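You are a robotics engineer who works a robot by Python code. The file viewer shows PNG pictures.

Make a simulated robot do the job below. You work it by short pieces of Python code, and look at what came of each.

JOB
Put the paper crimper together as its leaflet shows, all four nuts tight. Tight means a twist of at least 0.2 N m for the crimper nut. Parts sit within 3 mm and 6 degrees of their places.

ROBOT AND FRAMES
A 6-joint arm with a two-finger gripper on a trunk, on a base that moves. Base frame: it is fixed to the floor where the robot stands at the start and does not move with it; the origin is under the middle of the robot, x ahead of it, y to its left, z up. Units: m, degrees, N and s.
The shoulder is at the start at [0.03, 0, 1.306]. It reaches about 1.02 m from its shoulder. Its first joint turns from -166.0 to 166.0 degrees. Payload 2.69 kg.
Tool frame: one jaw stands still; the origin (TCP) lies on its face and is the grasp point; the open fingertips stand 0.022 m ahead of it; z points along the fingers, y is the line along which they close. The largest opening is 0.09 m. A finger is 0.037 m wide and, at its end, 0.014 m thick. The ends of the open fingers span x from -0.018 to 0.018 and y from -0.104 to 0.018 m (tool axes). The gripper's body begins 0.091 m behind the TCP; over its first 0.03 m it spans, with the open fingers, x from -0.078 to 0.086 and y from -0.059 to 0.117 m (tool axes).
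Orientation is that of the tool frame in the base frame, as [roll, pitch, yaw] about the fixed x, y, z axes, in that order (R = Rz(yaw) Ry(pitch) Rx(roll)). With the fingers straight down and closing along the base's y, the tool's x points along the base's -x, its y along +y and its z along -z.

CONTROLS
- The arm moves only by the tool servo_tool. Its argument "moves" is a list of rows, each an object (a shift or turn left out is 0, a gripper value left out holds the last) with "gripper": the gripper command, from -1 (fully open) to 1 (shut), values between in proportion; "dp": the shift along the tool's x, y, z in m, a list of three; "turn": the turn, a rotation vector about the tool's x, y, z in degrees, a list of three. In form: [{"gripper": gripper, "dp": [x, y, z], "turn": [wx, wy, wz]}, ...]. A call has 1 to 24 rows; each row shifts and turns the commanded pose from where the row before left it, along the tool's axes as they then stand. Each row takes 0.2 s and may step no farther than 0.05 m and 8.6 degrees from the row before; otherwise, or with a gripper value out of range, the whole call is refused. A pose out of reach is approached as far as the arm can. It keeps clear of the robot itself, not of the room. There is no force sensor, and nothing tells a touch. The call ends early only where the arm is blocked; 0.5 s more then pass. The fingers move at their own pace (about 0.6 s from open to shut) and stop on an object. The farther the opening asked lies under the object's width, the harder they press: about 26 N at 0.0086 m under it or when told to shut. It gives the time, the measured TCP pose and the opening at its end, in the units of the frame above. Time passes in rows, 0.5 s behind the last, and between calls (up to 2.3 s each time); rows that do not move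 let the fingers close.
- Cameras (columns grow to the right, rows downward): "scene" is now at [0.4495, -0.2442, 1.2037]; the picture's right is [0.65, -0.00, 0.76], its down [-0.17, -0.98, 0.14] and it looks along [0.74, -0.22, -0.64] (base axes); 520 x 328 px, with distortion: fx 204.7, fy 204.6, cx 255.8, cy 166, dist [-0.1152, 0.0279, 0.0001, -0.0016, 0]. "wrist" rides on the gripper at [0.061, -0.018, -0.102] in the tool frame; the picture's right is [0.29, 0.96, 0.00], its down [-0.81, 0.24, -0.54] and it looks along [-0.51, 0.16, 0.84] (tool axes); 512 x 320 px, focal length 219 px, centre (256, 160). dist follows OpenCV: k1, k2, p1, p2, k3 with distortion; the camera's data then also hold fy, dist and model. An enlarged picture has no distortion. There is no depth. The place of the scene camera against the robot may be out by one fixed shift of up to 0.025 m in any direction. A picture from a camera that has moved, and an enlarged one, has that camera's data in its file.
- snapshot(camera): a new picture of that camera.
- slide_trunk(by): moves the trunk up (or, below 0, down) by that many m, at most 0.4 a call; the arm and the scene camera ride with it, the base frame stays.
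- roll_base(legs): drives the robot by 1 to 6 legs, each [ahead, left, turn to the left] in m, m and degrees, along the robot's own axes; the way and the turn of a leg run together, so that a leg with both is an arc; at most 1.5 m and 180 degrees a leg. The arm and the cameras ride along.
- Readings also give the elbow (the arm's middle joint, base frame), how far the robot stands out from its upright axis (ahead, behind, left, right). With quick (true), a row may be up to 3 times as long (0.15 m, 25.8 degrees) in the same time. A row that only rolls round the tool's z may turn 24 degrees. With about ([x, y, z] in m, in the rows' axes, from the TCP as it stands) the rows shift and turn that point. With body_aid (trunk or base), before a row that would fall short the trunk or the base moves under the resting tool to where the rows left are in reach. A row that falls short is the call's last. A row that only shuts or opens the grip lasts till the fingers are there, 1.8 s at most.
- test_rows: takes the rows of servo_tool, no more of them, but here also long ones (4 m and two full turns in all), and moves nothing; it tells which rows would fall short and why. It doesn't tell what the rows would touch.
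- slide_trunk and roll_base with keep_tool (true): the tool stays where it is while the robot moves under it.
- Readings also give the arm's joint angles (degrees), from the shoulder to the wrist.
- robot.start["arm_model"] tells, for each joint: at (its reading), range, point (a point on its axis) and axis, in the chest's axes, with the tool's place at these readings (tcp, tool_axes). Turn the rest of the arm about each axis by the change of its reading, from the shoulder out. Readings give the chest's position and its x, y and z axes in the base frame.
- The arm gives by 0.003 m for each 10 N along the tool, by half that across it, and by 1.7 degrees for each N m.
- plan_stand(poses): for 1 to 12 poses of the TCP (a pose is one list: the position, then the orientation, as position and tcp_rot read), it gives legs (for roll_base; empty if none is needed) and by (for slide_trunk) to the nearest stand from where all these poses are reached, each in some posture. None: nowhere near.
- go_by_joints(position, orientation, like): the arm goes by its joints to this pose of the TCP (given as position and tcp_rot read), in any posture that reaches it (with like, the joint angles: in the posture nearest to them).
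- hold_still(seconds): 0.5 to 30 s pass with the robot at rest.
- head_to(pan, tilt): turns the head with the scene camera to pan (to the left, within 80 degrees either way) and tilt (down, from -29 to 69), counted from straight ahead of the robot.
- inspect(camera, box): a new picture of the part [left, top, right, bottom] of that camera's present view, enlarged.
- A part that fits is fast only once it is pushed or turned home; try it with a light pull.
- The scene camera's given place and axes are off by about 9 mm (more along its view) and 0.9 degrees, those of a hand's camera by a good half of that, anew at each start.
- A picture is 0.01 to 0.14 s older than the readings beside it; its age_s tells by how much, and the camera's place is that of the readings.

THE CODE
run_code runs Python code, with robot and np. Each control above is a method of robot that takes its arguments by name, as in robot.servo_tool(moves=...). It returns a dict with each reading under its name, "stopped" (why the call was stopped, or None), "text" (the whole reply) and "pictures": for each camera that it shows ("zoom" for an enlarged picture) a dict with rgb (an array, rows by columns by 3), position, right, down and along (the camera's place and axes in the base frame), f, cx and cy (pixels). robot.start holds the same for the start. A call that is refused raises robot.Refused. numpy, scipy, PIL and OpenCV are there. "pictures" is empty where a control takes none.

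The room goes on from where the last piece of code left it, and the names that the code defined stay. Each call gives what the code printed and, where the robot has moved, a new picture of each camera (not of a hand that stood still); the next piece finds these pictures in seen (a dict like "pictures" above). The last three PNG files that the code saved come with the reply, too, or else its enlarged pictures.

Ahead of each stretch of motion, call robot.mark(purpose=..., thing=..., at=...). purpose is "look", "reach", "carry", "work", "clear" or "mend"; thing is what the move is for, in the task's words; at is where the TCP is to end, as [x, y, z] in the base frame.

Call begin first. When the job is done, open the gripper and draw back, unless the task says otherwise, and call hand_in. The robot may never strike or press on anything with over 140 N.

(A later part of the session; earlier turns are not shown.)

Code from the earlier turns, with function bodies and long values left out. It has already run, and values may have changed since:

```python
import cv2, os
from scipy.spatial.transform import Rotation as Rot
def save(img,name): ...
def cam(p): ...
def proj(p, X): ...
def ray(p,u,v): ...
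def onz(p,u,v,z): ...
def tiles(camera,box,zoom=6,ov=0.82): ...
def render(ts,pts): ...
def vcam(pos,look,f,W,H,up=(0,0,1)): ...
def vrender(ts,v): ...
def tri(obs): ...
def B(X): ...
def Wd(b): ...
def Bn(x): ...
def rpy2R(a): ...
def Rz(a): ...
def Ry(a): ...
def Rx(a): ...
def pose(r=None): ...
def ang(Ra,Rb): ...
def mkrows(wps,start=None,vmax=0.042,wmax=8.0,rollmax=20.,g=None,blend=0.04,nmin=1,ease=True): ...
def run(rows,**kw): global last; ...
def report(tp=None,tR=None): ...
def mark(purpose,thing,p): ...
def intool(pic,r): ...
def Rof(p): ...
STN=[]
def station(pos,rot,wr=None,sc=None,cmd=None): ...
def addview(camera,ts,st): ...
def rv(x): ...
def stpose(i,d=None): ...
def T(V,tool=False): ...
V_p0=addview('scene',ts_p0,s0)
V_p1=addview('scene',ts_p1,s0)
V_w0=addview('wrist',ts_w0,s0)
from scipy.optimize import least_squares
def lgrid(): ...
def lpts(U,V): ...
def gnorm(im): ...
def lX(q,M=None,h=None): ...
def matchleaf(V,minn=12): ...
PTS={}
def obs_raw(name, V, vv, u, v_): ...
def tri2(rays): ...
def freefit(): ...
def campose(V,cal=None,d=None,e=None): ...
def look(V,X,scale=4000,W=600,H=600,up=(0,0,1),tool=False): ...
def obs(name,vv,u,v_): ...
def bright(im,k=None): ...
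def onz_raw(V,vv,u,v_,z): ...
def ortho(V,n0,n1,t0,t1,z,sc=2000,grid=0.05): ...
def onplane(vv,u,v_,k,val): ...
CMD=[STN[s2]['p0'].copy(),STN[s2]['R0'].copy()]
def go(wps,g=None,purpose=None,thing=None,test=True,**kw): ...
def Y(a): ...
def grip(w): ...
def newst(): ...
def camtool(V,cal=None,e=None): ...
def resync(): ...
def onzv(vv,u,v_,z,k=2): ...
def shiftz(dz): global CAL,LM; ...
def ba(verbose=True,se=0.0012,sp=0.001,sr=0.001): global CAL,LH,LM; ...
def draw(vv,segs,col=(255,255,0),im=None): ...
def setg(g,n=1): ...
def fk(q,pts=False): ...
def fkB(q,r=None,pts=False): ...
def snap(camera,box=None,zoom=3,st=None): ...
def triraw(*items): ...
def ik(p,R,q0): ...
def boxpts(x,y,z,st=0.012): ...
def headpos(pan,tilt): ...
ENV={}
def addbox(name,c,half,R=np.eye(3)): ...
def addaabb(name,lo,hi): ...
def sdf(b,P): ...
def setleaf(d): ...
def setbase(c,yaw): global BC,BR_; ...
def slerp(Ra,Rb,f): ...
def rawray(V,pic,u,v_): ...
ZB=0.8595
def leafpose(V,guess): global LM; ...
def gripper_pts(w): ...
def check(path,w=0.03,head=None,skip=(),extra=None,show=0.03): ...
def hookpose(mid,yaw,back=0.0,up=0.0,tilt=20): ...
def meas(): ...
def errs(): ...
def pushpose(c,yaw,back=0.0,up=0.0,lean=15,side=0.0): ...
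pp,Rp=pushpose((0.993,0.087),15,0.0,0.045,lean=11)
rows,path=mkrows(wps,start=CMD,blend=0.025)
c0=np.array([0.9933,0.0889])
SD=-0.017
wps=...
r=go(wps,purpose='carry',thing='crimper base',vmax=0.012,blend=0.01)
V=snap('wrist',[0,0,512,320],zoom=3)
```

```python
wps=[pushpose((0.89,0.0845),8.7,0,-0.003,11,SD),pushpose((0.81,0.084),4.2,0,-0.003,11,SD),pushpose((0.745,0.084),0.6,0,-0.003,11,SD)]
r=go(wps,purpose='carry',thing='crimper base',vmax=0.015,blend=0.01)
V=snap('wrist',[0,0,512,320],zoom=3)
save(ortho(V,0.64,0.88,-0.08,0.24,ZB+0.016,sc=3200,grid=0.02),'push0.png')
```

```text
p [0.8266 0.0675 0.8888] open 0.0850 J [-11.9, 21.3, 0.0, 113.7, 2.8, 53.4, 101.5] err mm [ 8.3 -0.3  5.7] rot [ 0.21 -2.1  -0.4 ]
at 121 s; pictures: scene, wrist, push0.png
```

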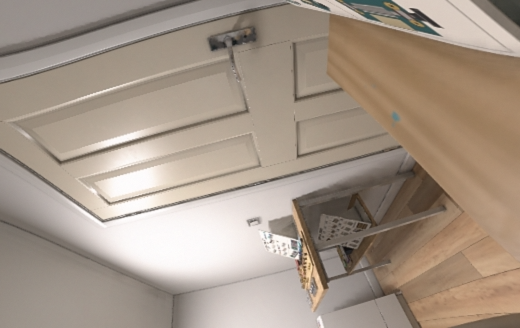

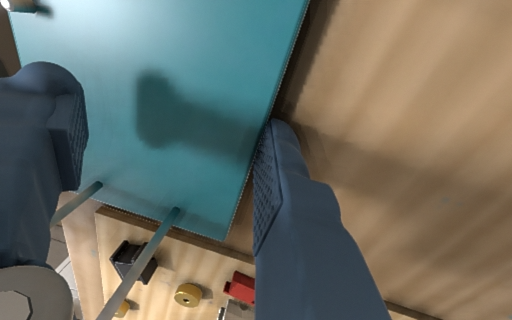

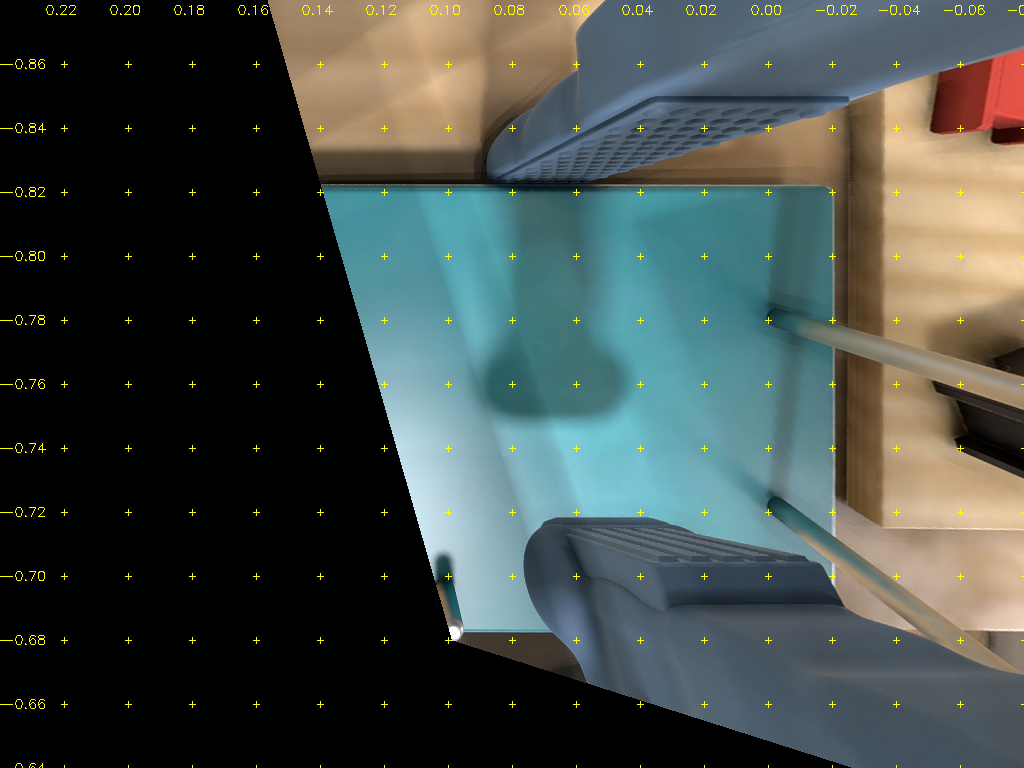

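```python
r=go([pushpose((0.733,0.084),0.7,0,-0.003,11,SD)],purpose='carry',thing='crimper base',vmax=0.007)
setbase((0.7405,0.079),0)
pa,Ra=pushpose((0.733,0.084),0.7,0.016,0.01,11,SD)
wps=[(pa,Ra),([0.835,0.06,0.97],slerp(Ra,Y(-60),0.5)),([0.82,0.0,1.05],Y(-45)),([0.79,-0.17,1.075],Y(-15))]
rows,path=mkrows(wps,start=CMD,blend=0.02); check(path,0.085)
```

```text
p [0.8134 0.0692 0.8858] open 0.0850 J [-12.3, 20.3, 0.0, 115.7, 3.0, 52.8, 101.7] err mm [7.  1.3 2.7] rot [ 0.21 -1.6  -0.6 ]
J range [-12.   1. 109.  -0.  57.  -3.] [ 20.  21. 113.   3.  70. 101.]
[(('mov', 'rod1'), 2, 3), (('fix', 'plate'), 6, 0), (('body', 'rod3'), 6, 0), (('body', 'rod1'), 8, 0), (('fix', 'bench'), 13, 0), (('mov', 'rod0'), 20, 4), (('mov', 'plate'), 22, 0)]
at 122 s; pictures: scene, wrist
```

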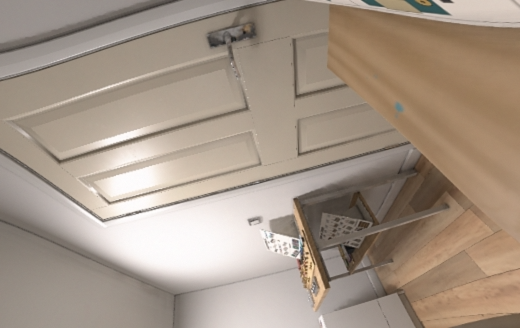

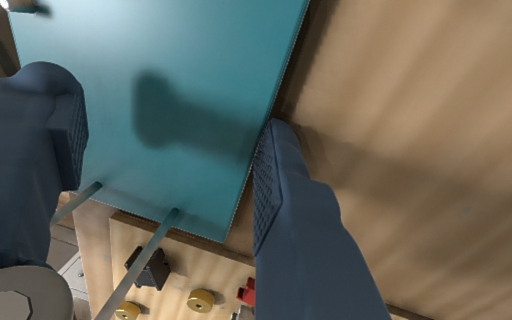

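```python
wps=[(pa,Ra),([0.84,0.07,1.0],slerp(Ra,Y(-92),0.7)),([0.835,0.0,1.045],Y(-97)),([0.80,-0.24,1.06],Y(-109))]
rows,path=mkrows(wps,start=CMD,blend=0.02); check(path,0.085)
r=go(wps,g=grip(0.045),purpose='reach',thing='side frame',blend=0.02)
last=robot.head_to(pan=0,tilt=5)
sA=newst(); VA_s=snap('scene',[30,0,490,328],zoom=6,st=sA); VA_w=snap('wrist',zoom=4,st=sA)
save(ortho(VA_s,0.68,1.09,-0.54,0.0,0.870,sc=3200,grid=0.02),'board.png')
```

```text
J range [-12.   4. 105.   0.  57.  83.] [ 28.  21. 113.   3.  69. 104.]
[(('fix', 'plate'), 6, 0), (('body', 'rod3'), 7, 0), (('body', 'rod1'), 8, 0), (('fix', 'bench'), 14, 0), (('mov', 'plate'), 23, 0)]
p [ 0.797  -0.2401  1.0571] open 0.0449 J [27.5, 6.2, 0.0, 105.5, 0.1, 68.1, 83.4] err mm [-3.  -0.1 -2.9] rot [ 0.16 -0.16 -0.3 ]
at 127 s; pictures: scene, wrist, board.png
```

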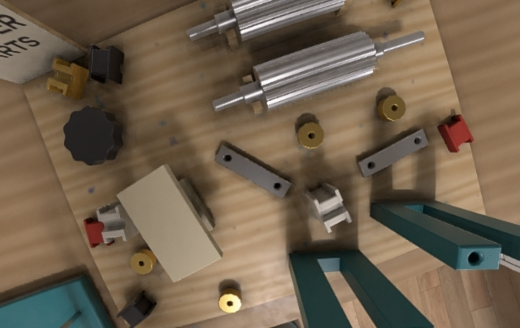

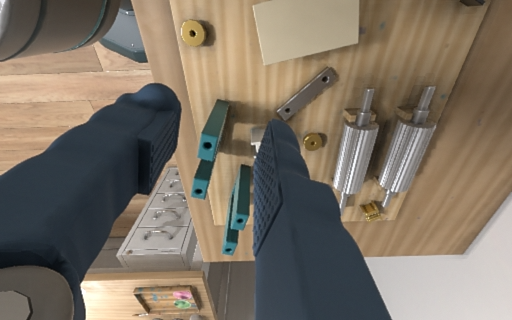

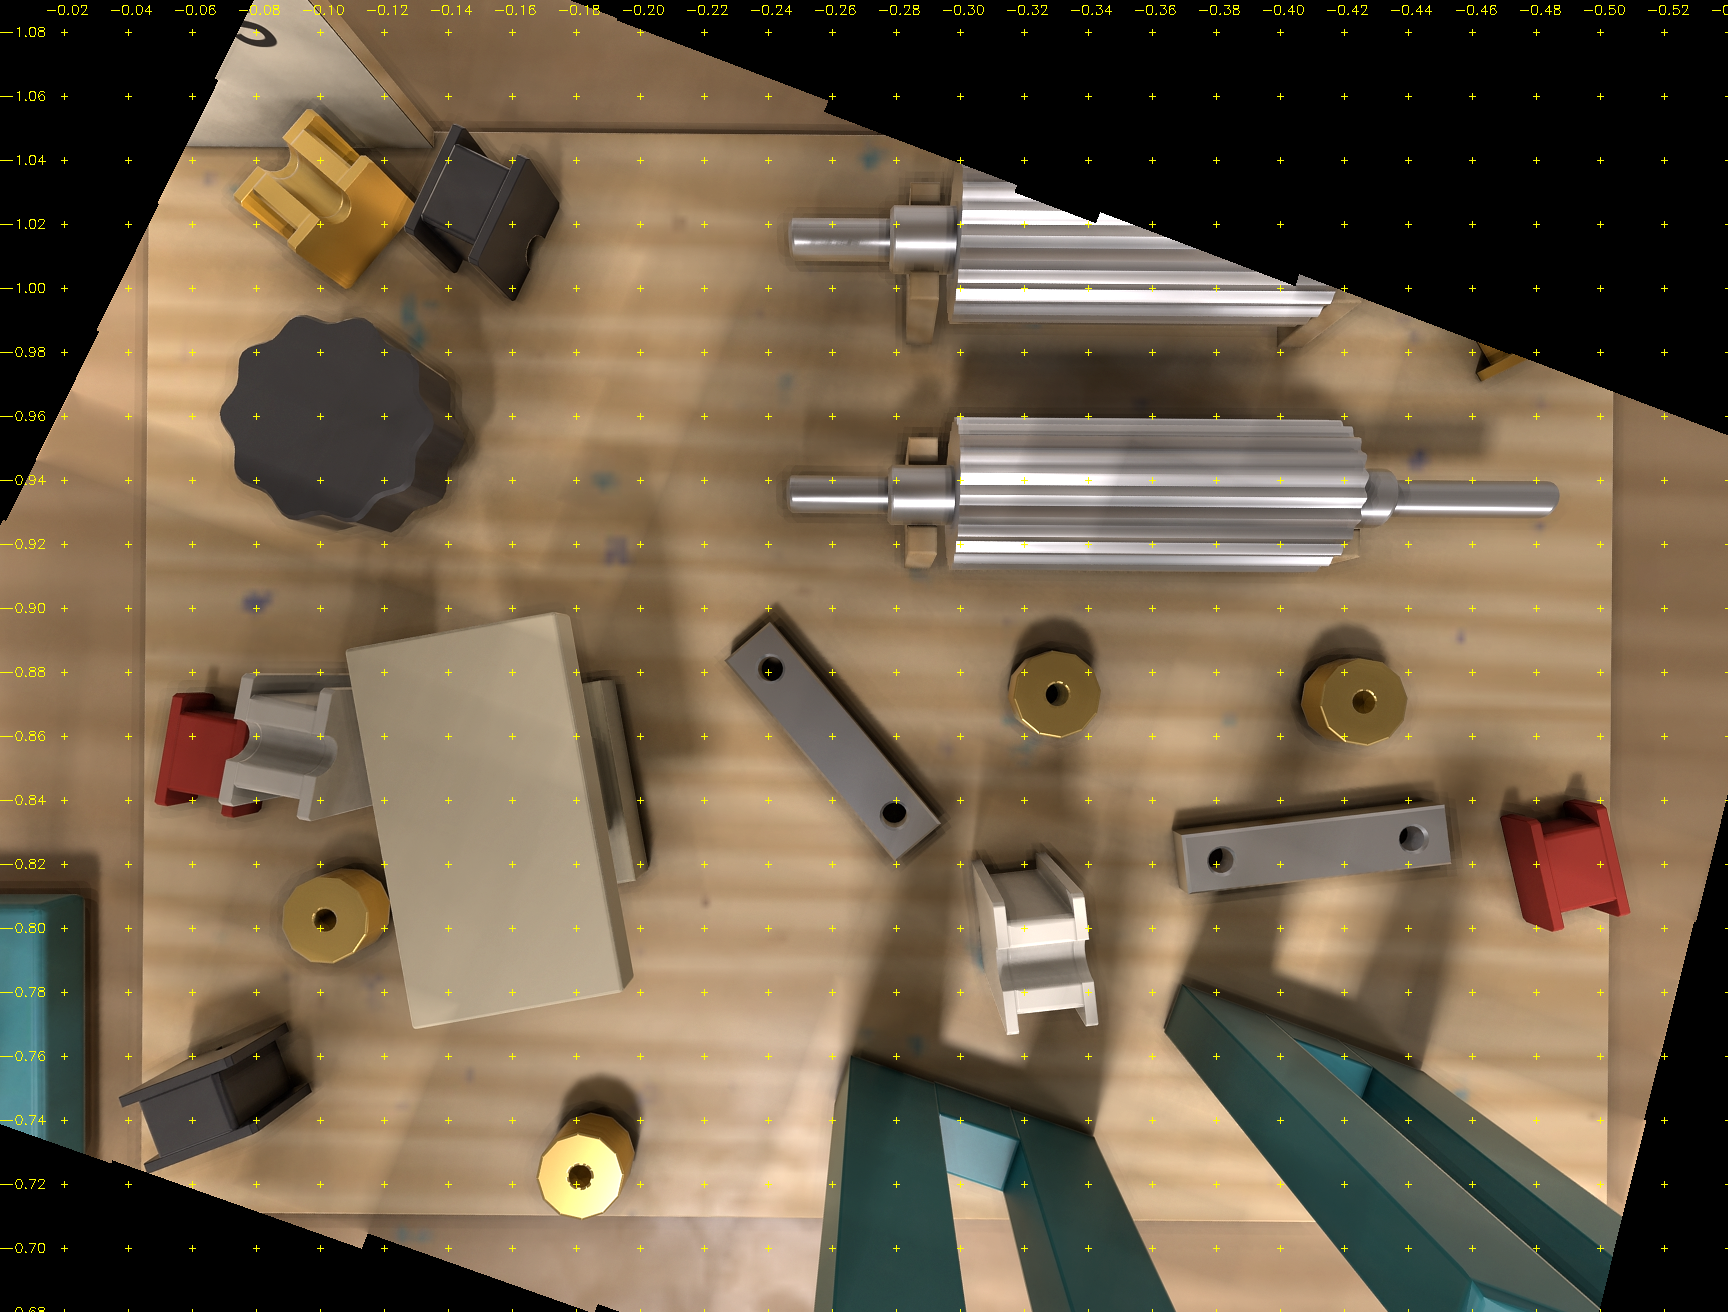

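```python
CMD[0],CMD[1]=STN[sA]['p0'].copy(),STN[sA]['R0'].copy()
def orthog(V,n0,n1,t0,t1,z,sc):
    H=int((n1-n0)*sc); W=int((t1-t0)*sc); U,Vv=np.meshgrid(np.arange(W),np.arange(H))
    return render(T(V),np.stack([n1-Vv/sc,t1-U/sc,np.full(U.shape,z)],-1))
def patchmatch(Va,Vb,n,t,z,h=0.012,m=0.008,sc=4000):
    A=orthog(Va,n-h,n+h,t-h,t+h,z,sc).astype(np.float32); Bm=orthog(Vb,n-h-m,n+h+m,t-h-m,t+h+m,z,sc).astype(np.float32)
    if (A.sum(2)==0).any() or (Bm.sum(2)==0).mean()>0.1: return None
    f=lambda x:(lambda g:cv2.GaussianBlur(g,(0,0),2)-cv2.GaussianBlur(g,(0,0),12))(np.log(x+10))
    c=cv2.matchTemplate(f(Bm),f(A),cv2.TM_CCOEFF_NORMED); j,l=np.unravel_index(c.argmax(),c.shape)
    if min(j,l)<1 or j>=c.shape[0]-1 or l>=c.shape[1]-1: return None
    dx=0.5*(c[j,l-1]-c[j,l+1])/(c[j,l-1]-2*c[j,l]+c[j,l+1]); dy=0.5*(c[j-1,l]-c[j+1,l])/(c[j-1,l]-2*c[j,l]+c[j+1,l])
    return np.array([n-((j+dy)/sc-m),t-((l+dx)/sc-m),z]),float(c[j,l])
def obsX(name,V,X):
    c,R=campose(V); d=R.T@(np.asarray(X)-c); PTS.setdefault(name,[]).append((V,d/np.linalg.norm(d)))
for k,(n,t) in enumerate([(0.902,-0.08),(0.918,-0.193),(0.94,-0.188),(0.808,-0.22),(1.02,-0.212),(0.968,-0.245),(0.947,-0.443),(0.891,-0.456),(0.865,-0.385),(1.04,-0.272)]):
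    got=[]
    for nm,V in [('p0',V_p0),('p1',V_p1),('w0',V_w0),('Aw',VA_w)]:
        m=patchmatch(VA_s,V,n,t,0.870,h=0.008)
        if m and m[1]>0.7: got.append((nm,V,m))
    print(n,t,[(nm,np.round((m[0][:2]-[n,t])*1000,1).tolist(),round(m[1],2)) for nm,V,m in got])
    if len(got)>=2:
        PTS.pop('spk%d'%k,None); obsX('spk%d'%k,VA_s,[n,t,0.870])
        for nm,V,m in got: obsX('spk%d'%k,V,m[0])
ba(2)
```

```text
0.902 -0.08 [('p0', [-1.7, -0.2], 0.98), ('p1', [-0.3, 0.4], 0.99), ('w0', [-1.2, -0.7], 0.96)]
0.918 -0.193 []
0.94 -0.188 [('Aw', [-1.1, -0.6], 0.89)]
0.808 -0.22 [('p0', [-1.1, 0.1], 0.91), ('p1', [-0.0, 0.5], 0.92), ('w0', [-1.2, -0.4], 0.91)]
1.02 -0.212 [('p0', [-2.8, 0.1], 0.87), ('p1', [-1.0, 0.5], 0.86), ('w0', [-2.6, -0.7], 0.86), ('Aw', [-1.4, -0.6], 0.87)]
0.968 -0.245 [('p0', [-2.0, 0.2], 0.72), ('p1', [-0.5, 0.4], 0.79), ('Aw', [-0.8, -0.7], 0.77)]
0.947 -0.443 []
0.891 -0.456 [('p1', [-0.4, 1.2], 0.87)]
0.865 -0.385 [('p1', [-0.1, 1.0], 0.79)]
1.04 -0.272 []
cost 56.261521128925125
CAL [ -1.5  -3.7   5.6  -4.4   3.6   3.1 -13.7  -5.3  -3.5  -4.    3.6   7.4  -2.7 -11.2  15.7]
sd  [0.3 0.3 1.1 0.6 0.6 0.5 0.2 0.2 1.1 0.2 0.2 0.2 0.6 0.4 0.5]
[0, 1, 2, 3, 10, 20] [[ 0.1  0.4  0.2  0.3 -0.  -0.3]
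 [-0.1 -0.3  0.1  0.2  0.2 -0. ]
 [ 0.3 -0.1  0.1 -0.2 -0.3 -0. ]
 [-0.   0.1  0.5 -1.   0.3  0.5]
 [-0.6 -0.1 -0.4  0.2 -0.5  0.2]
 [ 0.3  0.  -0.5  0.   0.1 -0.3]]
[[0.5, -0.3], [1.6, 0.5], [1.2, -0.1], [0.0, 0.0], [0.3, 0.1], [0.4, 0.1], [-0.0, 0.0], [0.2, 0.3], [0.0, 0.0], [-0.4, 0.4], [0.1, -0.2], [0.0, 0.0], [-1.7, -0.1], [-1.2, -0.3], [-0.0, 0.0], [0.6, 0.4], [-0.8, -0.8], [0.0, 0.0]]
('scene', 0, 350, 0.08)
('wrist', 0, 14, 0.13)
('scene', 1, 239, 0.16)
('scene', 2, 218, 0.21)
('wrist', 2, 309, 0.16)
('scene', 2, 210, 0.27)
('scene', 2, 60, 0.18)
('scene', 3, 207, 0.16)
('scene', 3, 209, 0.12)
('scene', 3, 70, 0.15)
('scene', 10, 306, 0.18)
('nutA', array([ 0.7318, -0.1869,  0.8791]), array([0.1, 0.9, 0.9]))
('nutB', array([ 0.808 , -0.1116,  0.8785]), array([0.4, 0.4, 0.5]))
('fr1', array([ 0.7499, -0.2745,  0.9725]), array([0.5, 0.4, 0.1]))
('corner', array([ 1.0487, -0.0463,  0.8649]), array([1.4, 0.6, 1.1]))
('strap', array([ 0.8816, -0.2423,  0.8745]), array([0.5, 0.3, 0.2]))
('tablehole', array([ 0.8249, -0.1903,  0.8789]), array([0.2, 0.1, 0.2]))
('rodBR', array([1.1593, 0.3236, 0.9941]), array([0.3, 0.1, 0.1]))
('rodFR', array([1.1012, 0.324 , 0.9946]), array([0.3, 0.3, 0. ]))
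('plateBR', array([1.1977, 0.3036, 0.875 ]), array([0.3, 0.2, 0. ]))
('rodBRb', array([1.1584, 0.3233, 0.8753]), array([0. , 0.1]))
('rodFRb', array([1.099 , 0.3243, 0.8782]), array([0.2, 0.2]))
('speck2', array([1.2393, 0.3379, 0.8592]), array([0.2, 0.2]))
('pinR', array([1.0748, 0.3821, 0.8853]), array([0.2, 0.2]))
('key', array([0.6839, 0.8886, 0.9608]), array([0.6, 0.7]))
('dplate', array([0.705 , 0.8946, 1.0742]), array([0.4, 0.6]))
('benchFL', array([0.6712, 0.5271, 0.858 ]), array([0.9, 1.1]))
('leafBL', array([0.7791, 0.4511, 0.8659]), array([0.5, 0.5]))
('knot', array([ 0.8147,  0.6552, -0.0132]), array([0.3, 0.3]))
('pad3pf', array([0.8286, 0.5449, 1.2554]), array([0.6, 0.6]))
('pad3pn', array([0.8286, 0.5182, 1.2559]), array([1.6, 1.7]))
('pad3dn', array([0.8409, 0.5178, 1.2295]), array([0.3, 0.3]))
('pad2pn', array([0.8374, 0.2043, 1.2553]), array([0.3, 0.4]))
('TR', array([0.9446, 0.0373, 1.1244]), array([0.6, 0.3, 0.2]))
('spk0', array([ 0.9016, -0.0803,  0.8684]), array([0.2, 0.4, 0.3, 0.3]))
('spk3', array([ 0.8075, -0.2204,  0.8685]), array([0.4, 0.2, 0.4, 0.1]))
('spk4', array([ 1.0196, -0.2125,  0.8678]), array([0.9, 0.3, 0.2, 0.2, 0.5]))
('spk5', array([ 0.9676, -0.2455,  0.8682]), array([0.2, 0.2, 0.2, 0.2]))
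at 127 s; pictures: none, as the robot has not moved
```

```python
ZP=0.875; ZBD=0.8683; ZB=0.8587
save(np.hstack([ortho(V,0.70,0.80,-0.46,-0.25,0.9725,sc=4200,grid=0.01) for V in (VA_w,V_p0)]),'fr_top.png')
save(ortho(VA_s,0.71,0.80,-0.46,-0.25,ZBD,sc=7000,grid=0.01),'fr_bot.png')
```

```text
at 127 s; pictures: fr_top.png, fr_bot.png
```

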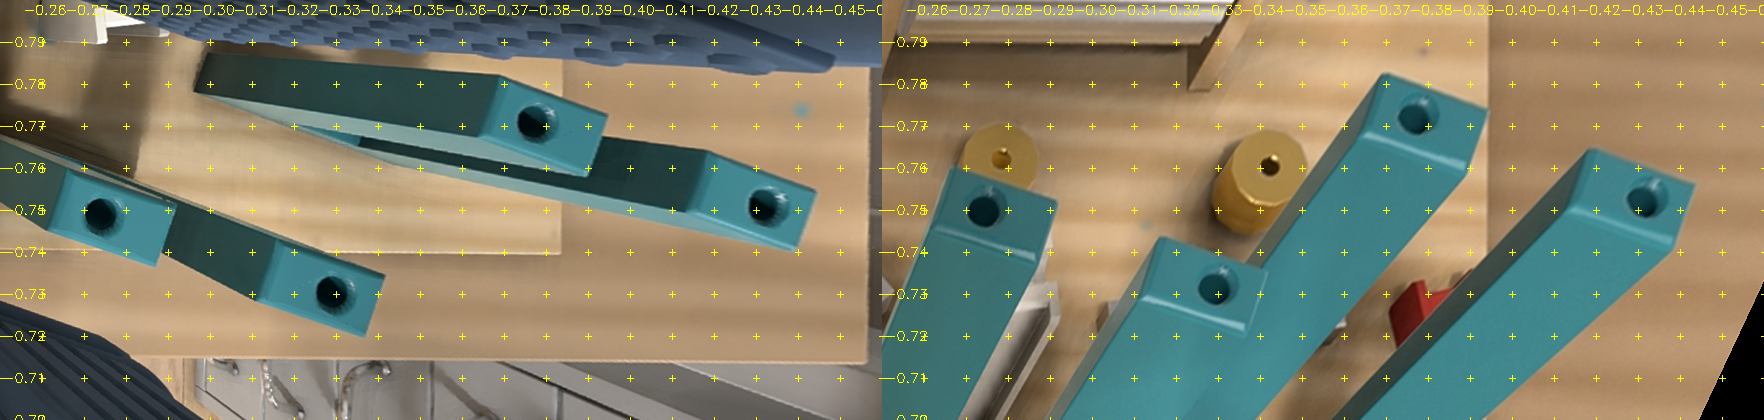

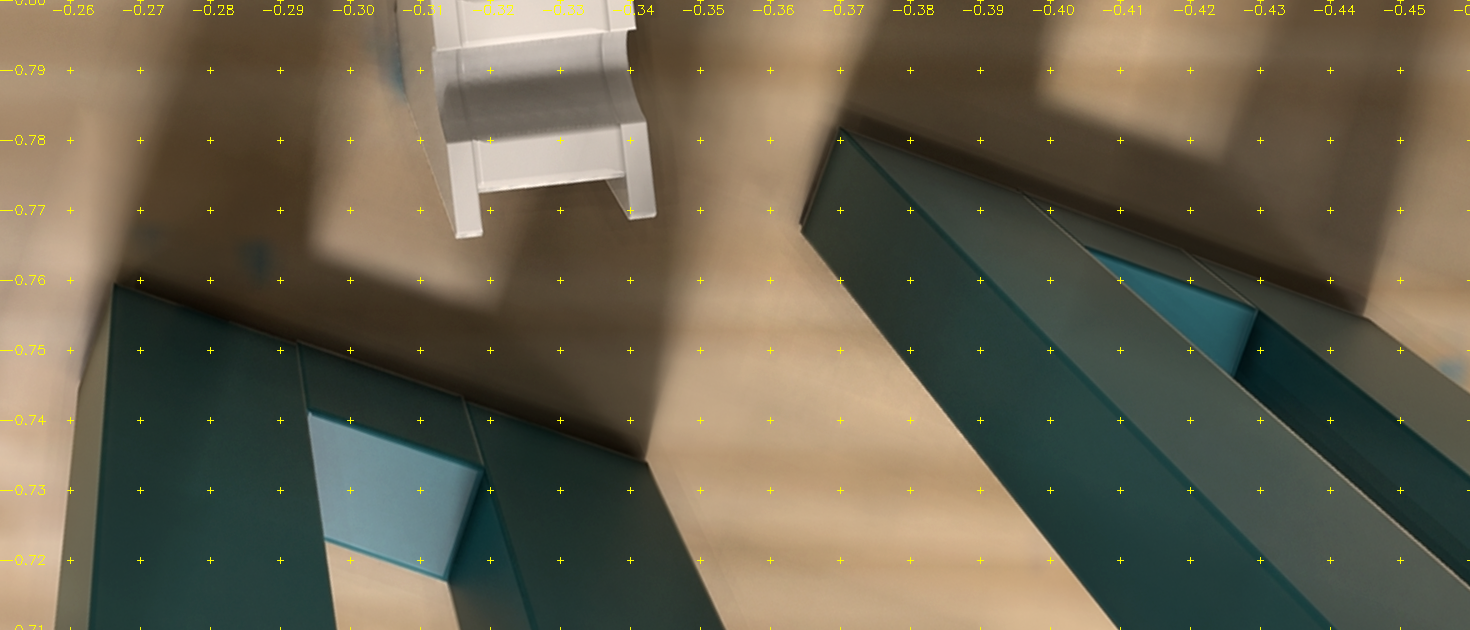

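```python
def BX(x,y,z): return (np.array([(x[0]+x[1])/2,(y[0]+y[1])/2,(z[0]+z[1])/2])/1000,np.array([x[1]-x[0],y[1]-y[0],z[1]-z[0]])/2000,np.eye(3))
def xf(b,p,R): return (p+R@b[0],b[1],R@b[2])
def prism(poly,axis,lo,hi):
    """edges of a polygon (mm) extruded along axis"""
    def P(q,h):
        o=list(q); o.insert(axis,h); return np.array(o,float)/1000
    E=[]
    for i,q in enumerate(poly):
        q2=poly[(i+1)%len(poly)]
        E+=[(P(q,lo),P(q2,lo)),(P(q,hi),P(q2,hi)),(P(q,lo),P(q,hi))]
    return E
def circ(c,r,axis,n=16,a0=0,a1=360):
    o=[]
    for a_ in np.radians(np.linspace(a0,a1,n+1)):
        q=[r*np.cos(a_),r*np.sin(a_)]; q.insert(axis,0); o.append((np.array(c)+q)/1000)
    return list(zip(o[:-1],o[1:]))
def CY(a_,b_,r): return (np.array(a_)/1000,np.array(b_)/1000,r/1000)
def hit(c,P,b,eps=0.0004):
    o=(c-b[0])@b[2]; d=(P-c)@b[2]; h=b[1]-eps
    with np.errstate(divide='ignore',invalid='ignore'):
        t1=(-h-o)/d; t2=(h-o)/d
    tn=np.minimum(t1,t2).max(1); tf=np.maximum(t1,t2).min(1)
    return (tn<tf)&(tn<1)&(tf>0)
def fingerboxes(w):
    L=[BX((-19,19),(0.2,12),(5,23)),BX((-19,19),(0.2,16),(-32,5)),BX((-22,22),(0.2,26),(-55,-32)),BX((-24,24),(0.2,36),(-91,-55))]
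    piv=np.array([-0.055,-0.084]); tip=np.array([-w-0.008,piv[1]+np.sqrt(0.1**2-(w+0.008-0.055)**2)]); d=(tip-piv)/0.1
    Rm=np.array([[1,0,0],[0,d[1],d[0]],[0,-d[0],d[1]]])
    for s0,s1,th in [(0.75,1.09,0.010),(0.45,0.75,0.017),(-0.2,0.45,0.022)]:
        c=piv+d*0.1*(s0+s1)/2; L.append((np.array([0,*c]),np.array([0.020,th,0.05*(s1-s0)]),Rm))
    return L
def samples(M,p,R,c,step=0.0015):
    P=[];D=[]
    segs=list(M.get('edges',[]))
    cl=R.T@(c-p)
    for a_,b_,r_ in M.get('cyl',[]):
        ax=(b_-a_)/np.linalg.norm(b_-a_); v_=cl-a_; v_=v_-ax*(v_@ax); L=np.linalg.norm(v_); v_/=L; s_=np.cross(ax,v_); ca=r_/L
        for sg in (1,-1):
            o=r_*(ca*v_+sg*np.sqrt(1-ca*ca)*s_); segs.append((a_+o,b_+o))
    for a_,b_ in segs:
        L=np.linalg.norm(b_-a_); k=max(1,int(L/step))
        for f in (np.arange(k)+0.5)/k: P.append(a_+(b_-a_)*f); D.append((b_-a_)/L)
    return np.array(P),np.array(D)
def visible(M,P,p,R,V,occ):
    c=campose(V)[0]; Pw=p+P@R.T; ok=np.ones(len(P),bool); pt,Rt=stpose(V['st'])
    for b in [xf(b,p,R) for b in M.get('boxes',[])]+list(occ): ok&=~hit(c,Pw,b)
    for b in fingerboxes(V.get('w',0.03)): ok&=~hit(c,Pw,xf(b,pt,Rt),0)
    return ok
def fit(M,p,R,views,free='xyc',occ=(),rng=(3,1.5,0.7),size=0.07,scale=7000,frame=None,sig=(0.003,3.0),name=None,up=(0,0,1),px=None,ctr=None):
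    """fit pose of model M; free: translations xyz and rotations abc along the axes 'frame' (default bench)"""
    p=np.array(p,float); p0=p.copy(); R0_=R.copy(); F=np.eye(3) if frame is None else frame
    ctr=np.array(M.get('ctr',[0,0,0]) if ctr is None else ctr,float); N=px or int(2*size*scale)
    vs=[look(V,p+R@ctr,scale,N,N,up=up) for V in views]; idx=['xyzabc'.index(k) for k in free]
    ims=[cv2.GaussianBlur(np.log(v_['rgb'].astype(np.float32)+12),(0,0),1.0) for v_ in vs]
    x=np.zeros(6); sg=np.r_[[sig[0]]*3,[np.radians(sig[1])]*3]
    def po(x): return p0+F@x[:3], rv(F@x[3:])@R0_
    for rg in (rng if idx else []):
        p,R=po(x); obsv=[]
        for V,v_,im in zip(views,vs,ims):
            P,D=samples(M,p,R,v_['position']); ok=visible(M,P,p,R,V,occ); P,D=P[ok],D[ok]
            if not len(P): continue
            uv,_=proj(v_,p+P@R.T); tg=proj(v_,p+(P+D*1e-3)@R.T)[0]-uv; ln=np.linalg.norm(tg,axis=1); tg/=ln[:,None]; nr=tg[:,::-1]*[1,-1]
            m=int(rg*scale/1000)+2; ss=np.arange(-m,m+1)
            G=(uv[:,None,None]+ss[None,:,None,None]*nr[:,None,None]+np.arange(-3,4)[None,None,:,None]*tg[:,None,None]).astype(np.float32)
            G2=G.reshape(len(P),-1,2); pr=cv2.remap(im,G2[...,0],G2[...,1],cv2.INTER_LINEAR).reshape(len(P),len(ss),7,3)
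            good=(pr.max(3).min((1,2))>np.log(12.5))&(ln>0.25*scale/1000); pr=pr.mean(2)
            g=np.linalg.norm(pr[:,2:]-pr[:,:-2],axis=2); gw=np.minimum(g,0.25+0.1*g)*np.exp(-0.5*(ss[1:-1]/(0.8*m))**2)
            j=gw[:,1:-1].argmax(1)+1; ar=np.arange(len(P)); g0,g1,g2=g[ar,j-1],g[ar,j],g[ar,j+1]
            off=ss[1:-1][j]+np.clip(0.5*(g0-g2)/np.minimum(g0-2*g1+g2,-1e-6),-1,1); good&=(g1>0.035)&(g1>=g0)&(g1>=g2)
            obsv.append((v_,P[good],(uv+off[:,None]*nr)[good],nr[good],np.minimum(g1[good]/0.15,1)**0.5))
        def res(y):
            xx=x.copy(); xx[idx]=y; p_,R_=po(xx)
            return np.concatenate([((proj(v_,p_+P@R_.T)[0]-q)*nr).sum(1)*w/(scale*0.00025*max(1,rg)) for v_,P,q,nr,w in obsv]+[xx[idx]/sg[idx]])
        sol=least_squares(res,x[idx],loss='cauchy',x_scale=0.001); x[idx]=sol.x
    p,R=po(x)
    if idx: print('fit',name or '','p',p,'d mm',np.round(x[:3]*1000,2),'deg',np.round(np.degrees(x[3:]),2),'n',[len(o[1]) for o in obsv],'inl %.2f'%np.mean(np.abs(sol.fun)<1))
    out=[]
    for V,v_ in zip(views,vs):
        P,D=samples(M,p,R,v_['position']); ok=visible(M,P,p,R,V,occ); im=bright(v_['rgb']).copy()
        for q in proj(v_,p+P[ok]@R.T)[0] if ok.any() else []: cv2.circle(im,(int(round(q[0]*16)),int(round(q[1]*16))),14,(255,0,255),-1,cv2.LINE_AA,4)
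        out.append(im)
    global FV; FV=vs
    return p,R,np.hstack(out)
MF=dict(edges=prism([(-40,0),(40,0),(40,104),(12.5,104),(12.5,12),(-12.5,12),(-12.5,104),(-40,104)],1,-8,8),boxes=[BX((-40,-12.5),(-8,8),(0,104)),BX((12.5,40),(-8,8),(0,104)),BX((-14,14),(-8,8),(0,12))],ctr=[0,0,0.052])
def snap(camera,box=None,zoom=3,st=None):
    box=box or ([0,0,520,328] if camera=='scene' else [0,0,512,320])
    V=addview(camera,tiles(camera,box,zoom=zoom),newst() if st is None else st); V['w']=last['opening']; return V
VA_s['w']=VA_w['w']=0.045
f1=fit(MF,[0.7392,-0.3018,ZBD],Rz(71.4),[VA_s,VA_w],'xyc',scale=4500,size=0.07,name='frame1')
f2=fit(MF,[0.7607,-0.4052,ZBD],Rz(70.1),[VA_s,VA_w],'xyc',scale=4500,size=0.07,name='frame2',occ=[xf(b,*f1[:2]) for b in MF['boxes']])
save(np.vstack([f1[2],f2[2]]),'fit.png')
```

```text
fit frame1 p [ 0.7398 -0.3016  0.8683] d mm [0.58 0.24 0.  ] deg [ 0.    0.   -0.06] n [410, 354] inl 0.79
fit frame2 p [ 0.761  -0.4046  0.8683] d mm [0.28 0.59 0.  ] deg [ 0.    0.   -0.04] n [215, 328] inl 0.92
at 127 s; pictures: fit.png
```

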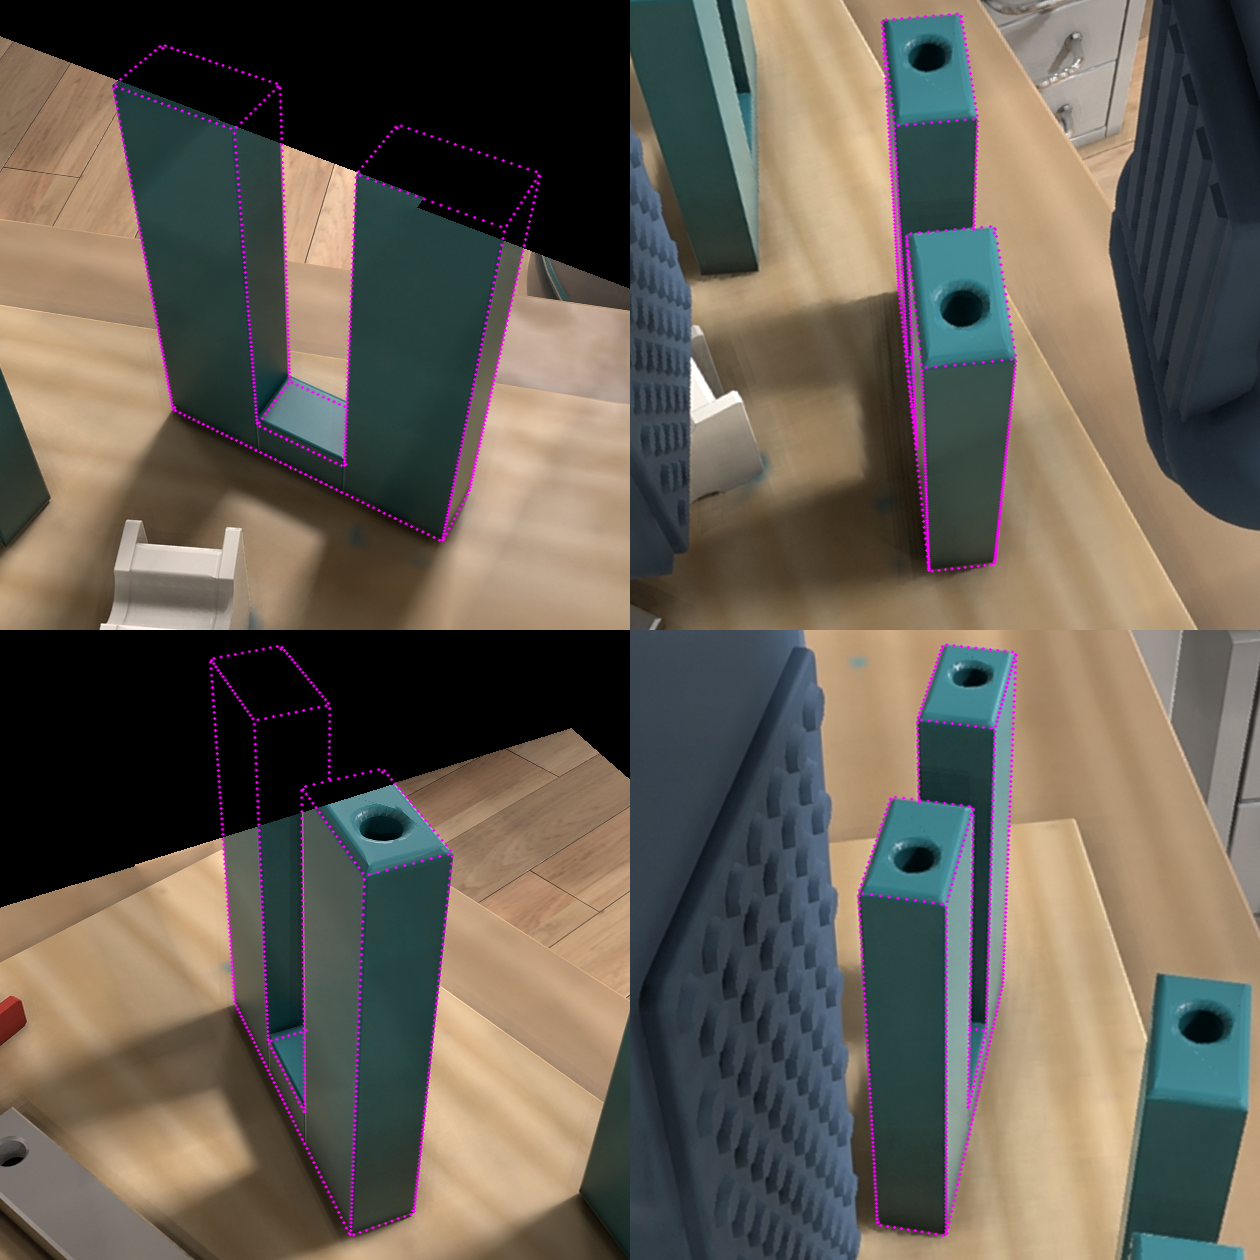

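```python
ENV.pop('frames'); ENV.pop('parts')
def envpart(name,M,p,R):
    for k in [k for k in ENV if k.startswith(name+':')]: ENV.pop(k)
    if M is not None:
        for i,b in enumerate(M['boxes']): ENV['%s:%d'%(name,i)]=xf(b,np.array(p,float),R)
envpart('f1',MF,*f1[:2]); envpart('f2',MF,*f2[:2]); addaabb('white2',[0.785,-0.335,ZBD],[0.825,-0.303,0.912])
def sync(st):
    CMD[0],CMD[1]=STN[st]['p0'].copy(),STN[st]['R0'].copy()
def yawof(R): return np.degrees(np.arctan2(R[1,0],R[0,0]))
def fgrasp(p,R,gap,up=0):
    return p+R@[0.026,-0.008-gap,0.064+up], Y(yawof(R)-180)
wps=[fgrasp(*f1[:2],0.008,0.085),fgrasp(*f1[:2],0.006,0.04),fgrasp(*f1[:2],0.004)]
rows,path=mkrows(wps,start=CMD,blend=0.02,vmax=0.03); check(path,0.045)
r=go(wps,purpose='reach',thing='side frame',blend=0.02,vmax=0.03)
st=newst(); errs(); Vw=snap('wrist',[120,0,330,320],zoom=3,st=st); Vs=snap('scene',[150,200,450,328],zoom=3,st=st)
f1b=fit(MF,f1[0],f1[1],[Vw,Vs],'xyc',scale=5000,size=0.07,name='frame1')
save(f1b[2],'fit.png')
pt,Rt=stpose(st); print('frame in tool',Rt.T@(f1b[0]-pt),np.degrees(Rot.from_matrix(Rt.T@f1b[1]@Ry(180)@Rz(180)).as_rotvec()))
```

```text
J range [ 29.   7. 106.   0.  49.  76.] [ 35.  13. 118.   0.  67.  82.]
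[(('fix', 'f1:1'), 4, 6), (('fix', 'white2'), 18, 6), (('fix', 'f1:0'), 19, 6), (('mov', 'f1:1'), 21, 6), (('mov', 'f1:0'), 29, 6)]
p [ 0.7586 -0.2793  0.9327] open 0.0449 J [34.6, 12.1, 0.0, 118.8, 0.4, 49.1, 75.0] err mm [-0.9  1.4  0.4] rot [0.54 0.03 0.46]
settled err mm [-0.3  1.2  0.4] rot [ 0.41 -0.08  0.27]
fit frame1 p [ 0.7398 -0.3004  0.8683] d mm [0.03 1.2  0.  ] deg [ 0.    0.   -0.05] n [415, 8] inl 0.75
frame in tool [-0.0263 -0.0117  0.0643] [-0.0603 -0.4158  0.3217]
at 129 s; pictures: scene, wrist, fit.png
```

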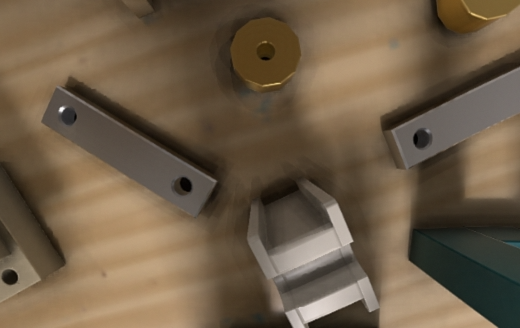

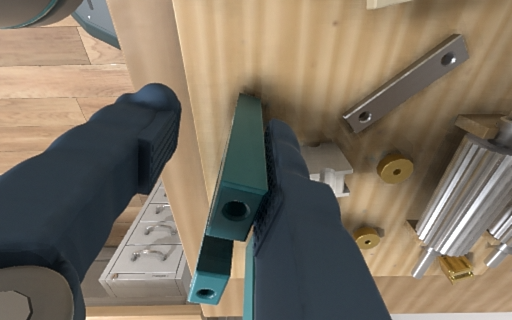

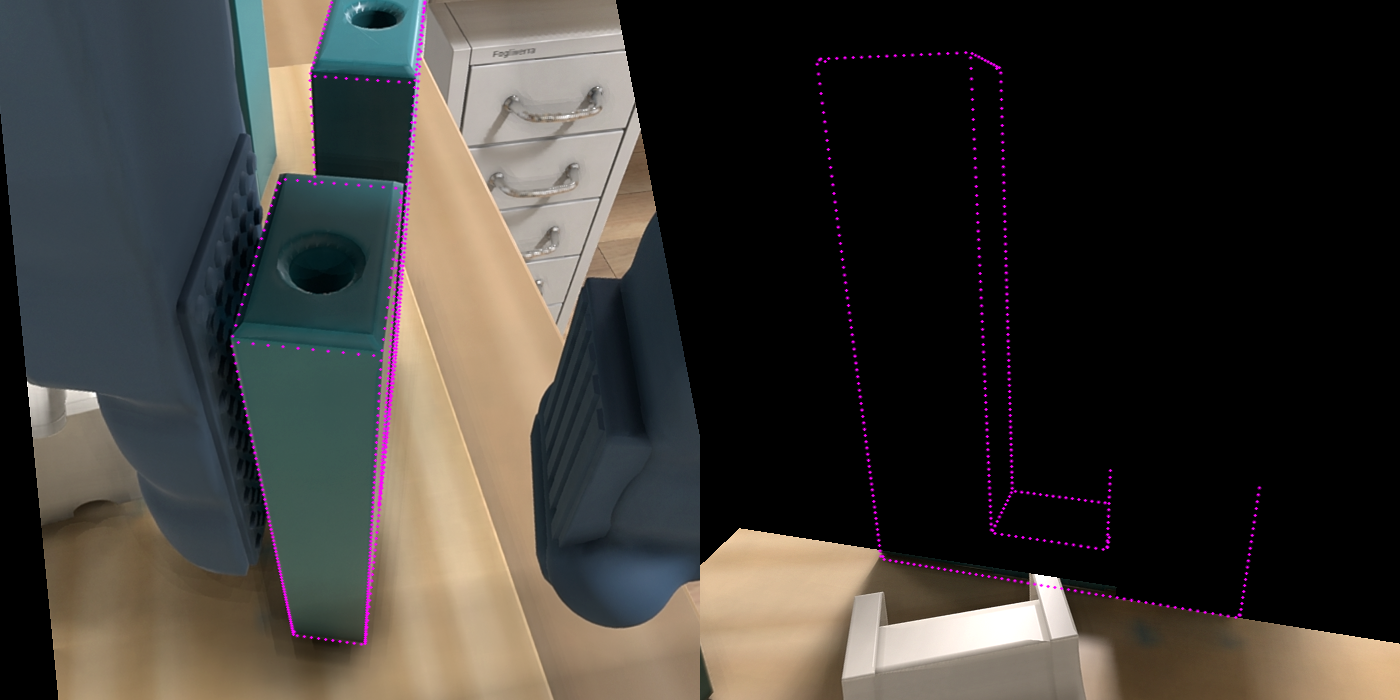

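```python
sync(st)
r=go([fgrasp(*f1b[:2],0.0003)],purpose='reach',thing='side frame',vmax=0.01)
setg(1.0)
last=robot.head_to(pan=-8,tilt=15)
envpart('f1',None,0,0); setleaf(np.array([-0.007,0.222,0.002]))
def fplace(side,up):
    c=BC+BR_@[0,0.08*side,0]; return fgrasp(np.array([c[0],c[1],ZP]),BR_@Rz(180),0,up)
tp,tR=fplace(1,0.128)
g_=CMD[0].copy(); Rg=CMD[1].copy()
wps=[(g_+[0,0,0.05],Rg),(g_+[0,0.02,0.145],slerp(Rg,tR,0.1)),(tp+[0,-0.06,0.015],slerp(Rg,tR,0.95)),(tp,tR)]
heldF=boxpts((-.066,.014),(-.016,0),(-.04,.064),0.008)
rows,path=mkrows(wps,start=CMD,blend=0.03); check(path,0.016,extra=heldF)
r=go(wps,purpose='carry',thing='side frame',blend=0.03,vmax=0.038)
st=newst(); errs(); Vw=snap('wrist',[120,0,400,320],zoom=4,st=st); Vs=snap('scene',[100,120,420,328],zoom=4,st=st)
```

```text
p [ 0.7564 -0.2803  0.9317] open 0.0449 J [34.5, 11.8, 0.0, 119.3, -0.2, 48.8, 76.1] err mm [ 0.4 -1.9 -0.6] rot [-0.16  0.16 -0.2 ]
p [ 0.757  -0.2788  0.933 ] open 0.0158 J [34.5, 11.7, 0.0, 119.5, 0.0, 48.4, 76.0] err mm [ 1.  -0.4  0.7] rot [-0.29 -0.22 -0.2 ]
J range [-31. -10. 109.   0.  52.  31.] [ 35.  11. 119.   0.  71.  76.]
[(('held', 'rod2'), 8, 17), (('held', 'rod3'), 8, 17), (('held', 'rod0'), 22, 11), (('held', 'rod1'), 23, 12), (('held', 'board'), 24, 0)]
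p [0.716  0.1659 1.0646] open 0.0158 J [-31.7, -2.7, 0.0, 114.6, -0.1, 67.9, 33.3] err mm [ 1.5 -1.1 -2.4] rot [-0.  -0.   0.1]
settled err mm [ 2.  -1.1 -2.7] rot [-0.07 -0.21  0.1 ]
at 136 s; pictures: scene, wrist, 888_zoom.png, 889_zoom.png, 890_zoom.png
```

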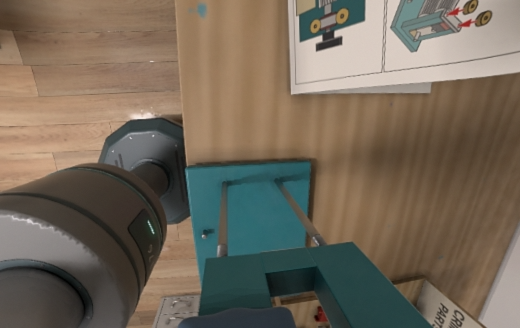

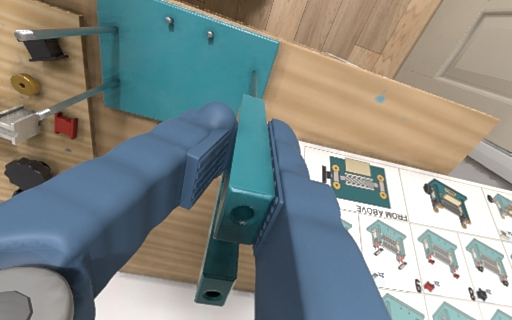

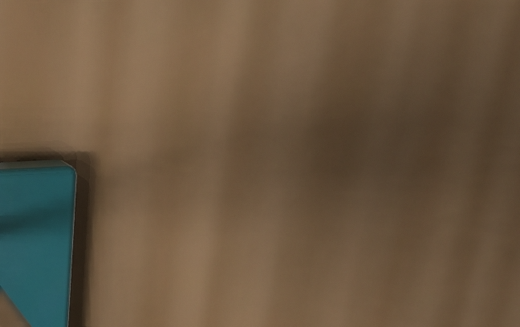

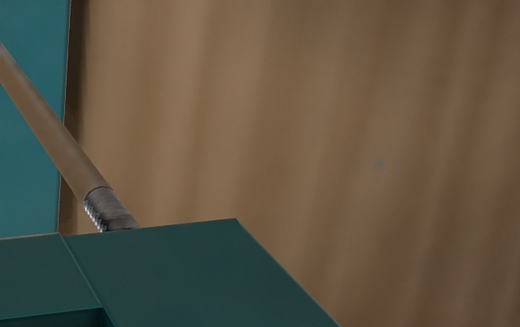

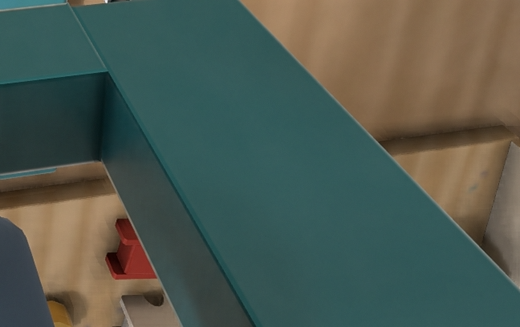

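```python
Vw['ts']+=tiles('wrist',[0,0,300,150],zoom=4)
def boxedges(x,y,z): return prism([(x[0],y[0]),(x[1],y[0]),(x[1],y[1]),(x[0],y[1])],2,*z)
MB=dict(edges=[e for e in boxedges((-69.5,69.5),(-100,100),(-16.3,0)) if e[0][2]==0 and e[1][2]==0],boxes=[BX((-69.5,69.5),(-100,100),(-16.3,0))],
        cyl=[CY((a_,b_,2),(a_,b_,116),3) for a_ in (-29,29) for b_ in (-80,80)]+[CY((-54.5,b_,1),(-54.5,b_,8),3) for b_ in (-22,22)],ctr=[0,0.02,0.05])
def held(st,Tp,TR):
    pt,Rt=stpose(st); return pt+Rt@Tp, Rt@TR
def intoolpose(st,p,R):
    pt,Rt=stpose(st); return Rt.T@(p-pt),Rt.T@R
HF=(np.array([-0.026,-0.008,0.064]),Y(-180).T)
fh=fit(MF,*held(st,*HF),[Vw,Vs],'xyzabc',scale=5000,size=0.075,name='held',frame=stpose(st)[1])
fb=fit(MB,[0.7405,0.079,ZP],np.eye(3),[Vw,Vs],'xyc',scale=3400,size=0.11,name='base',occ=[xf(b,*fh[:2]) for b in MF['boxes']],rng=(4,2,0.8))
save(np.vstack([fh[2][:,:1496],fb[2]]),'fit.png')
def rel(pa,Ra,pb,Rb): return np.round(Rb.T@(pa-pb)*1000,2),np.round(np.degrees(Rot.from_matrix(Rb.T@Ra).as_rotvec()),2)
print('frame rel. to base',rel(fh[0],fh[1]@Rz(180),*fb[:2]))
```

```text
fit held p [0.7427 0.1572 1.0018] d mm [ 0.05 -0.69 -1.33] deg [-0.1   0.08  0.  ] n [241, 107] inl 0.94
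fit base p [0.7395 0.0791 0.875 ] d mm [-1.01  0.08  0.  ] deg [0.   0.   0.17] n [430, 457] inl 0.93
frame rel. to base (array([  3.4 ,  78.11, 126.78]), array([ 0.03, -0.13, -0.08]))
at 136 s; pictures: fit.png
```

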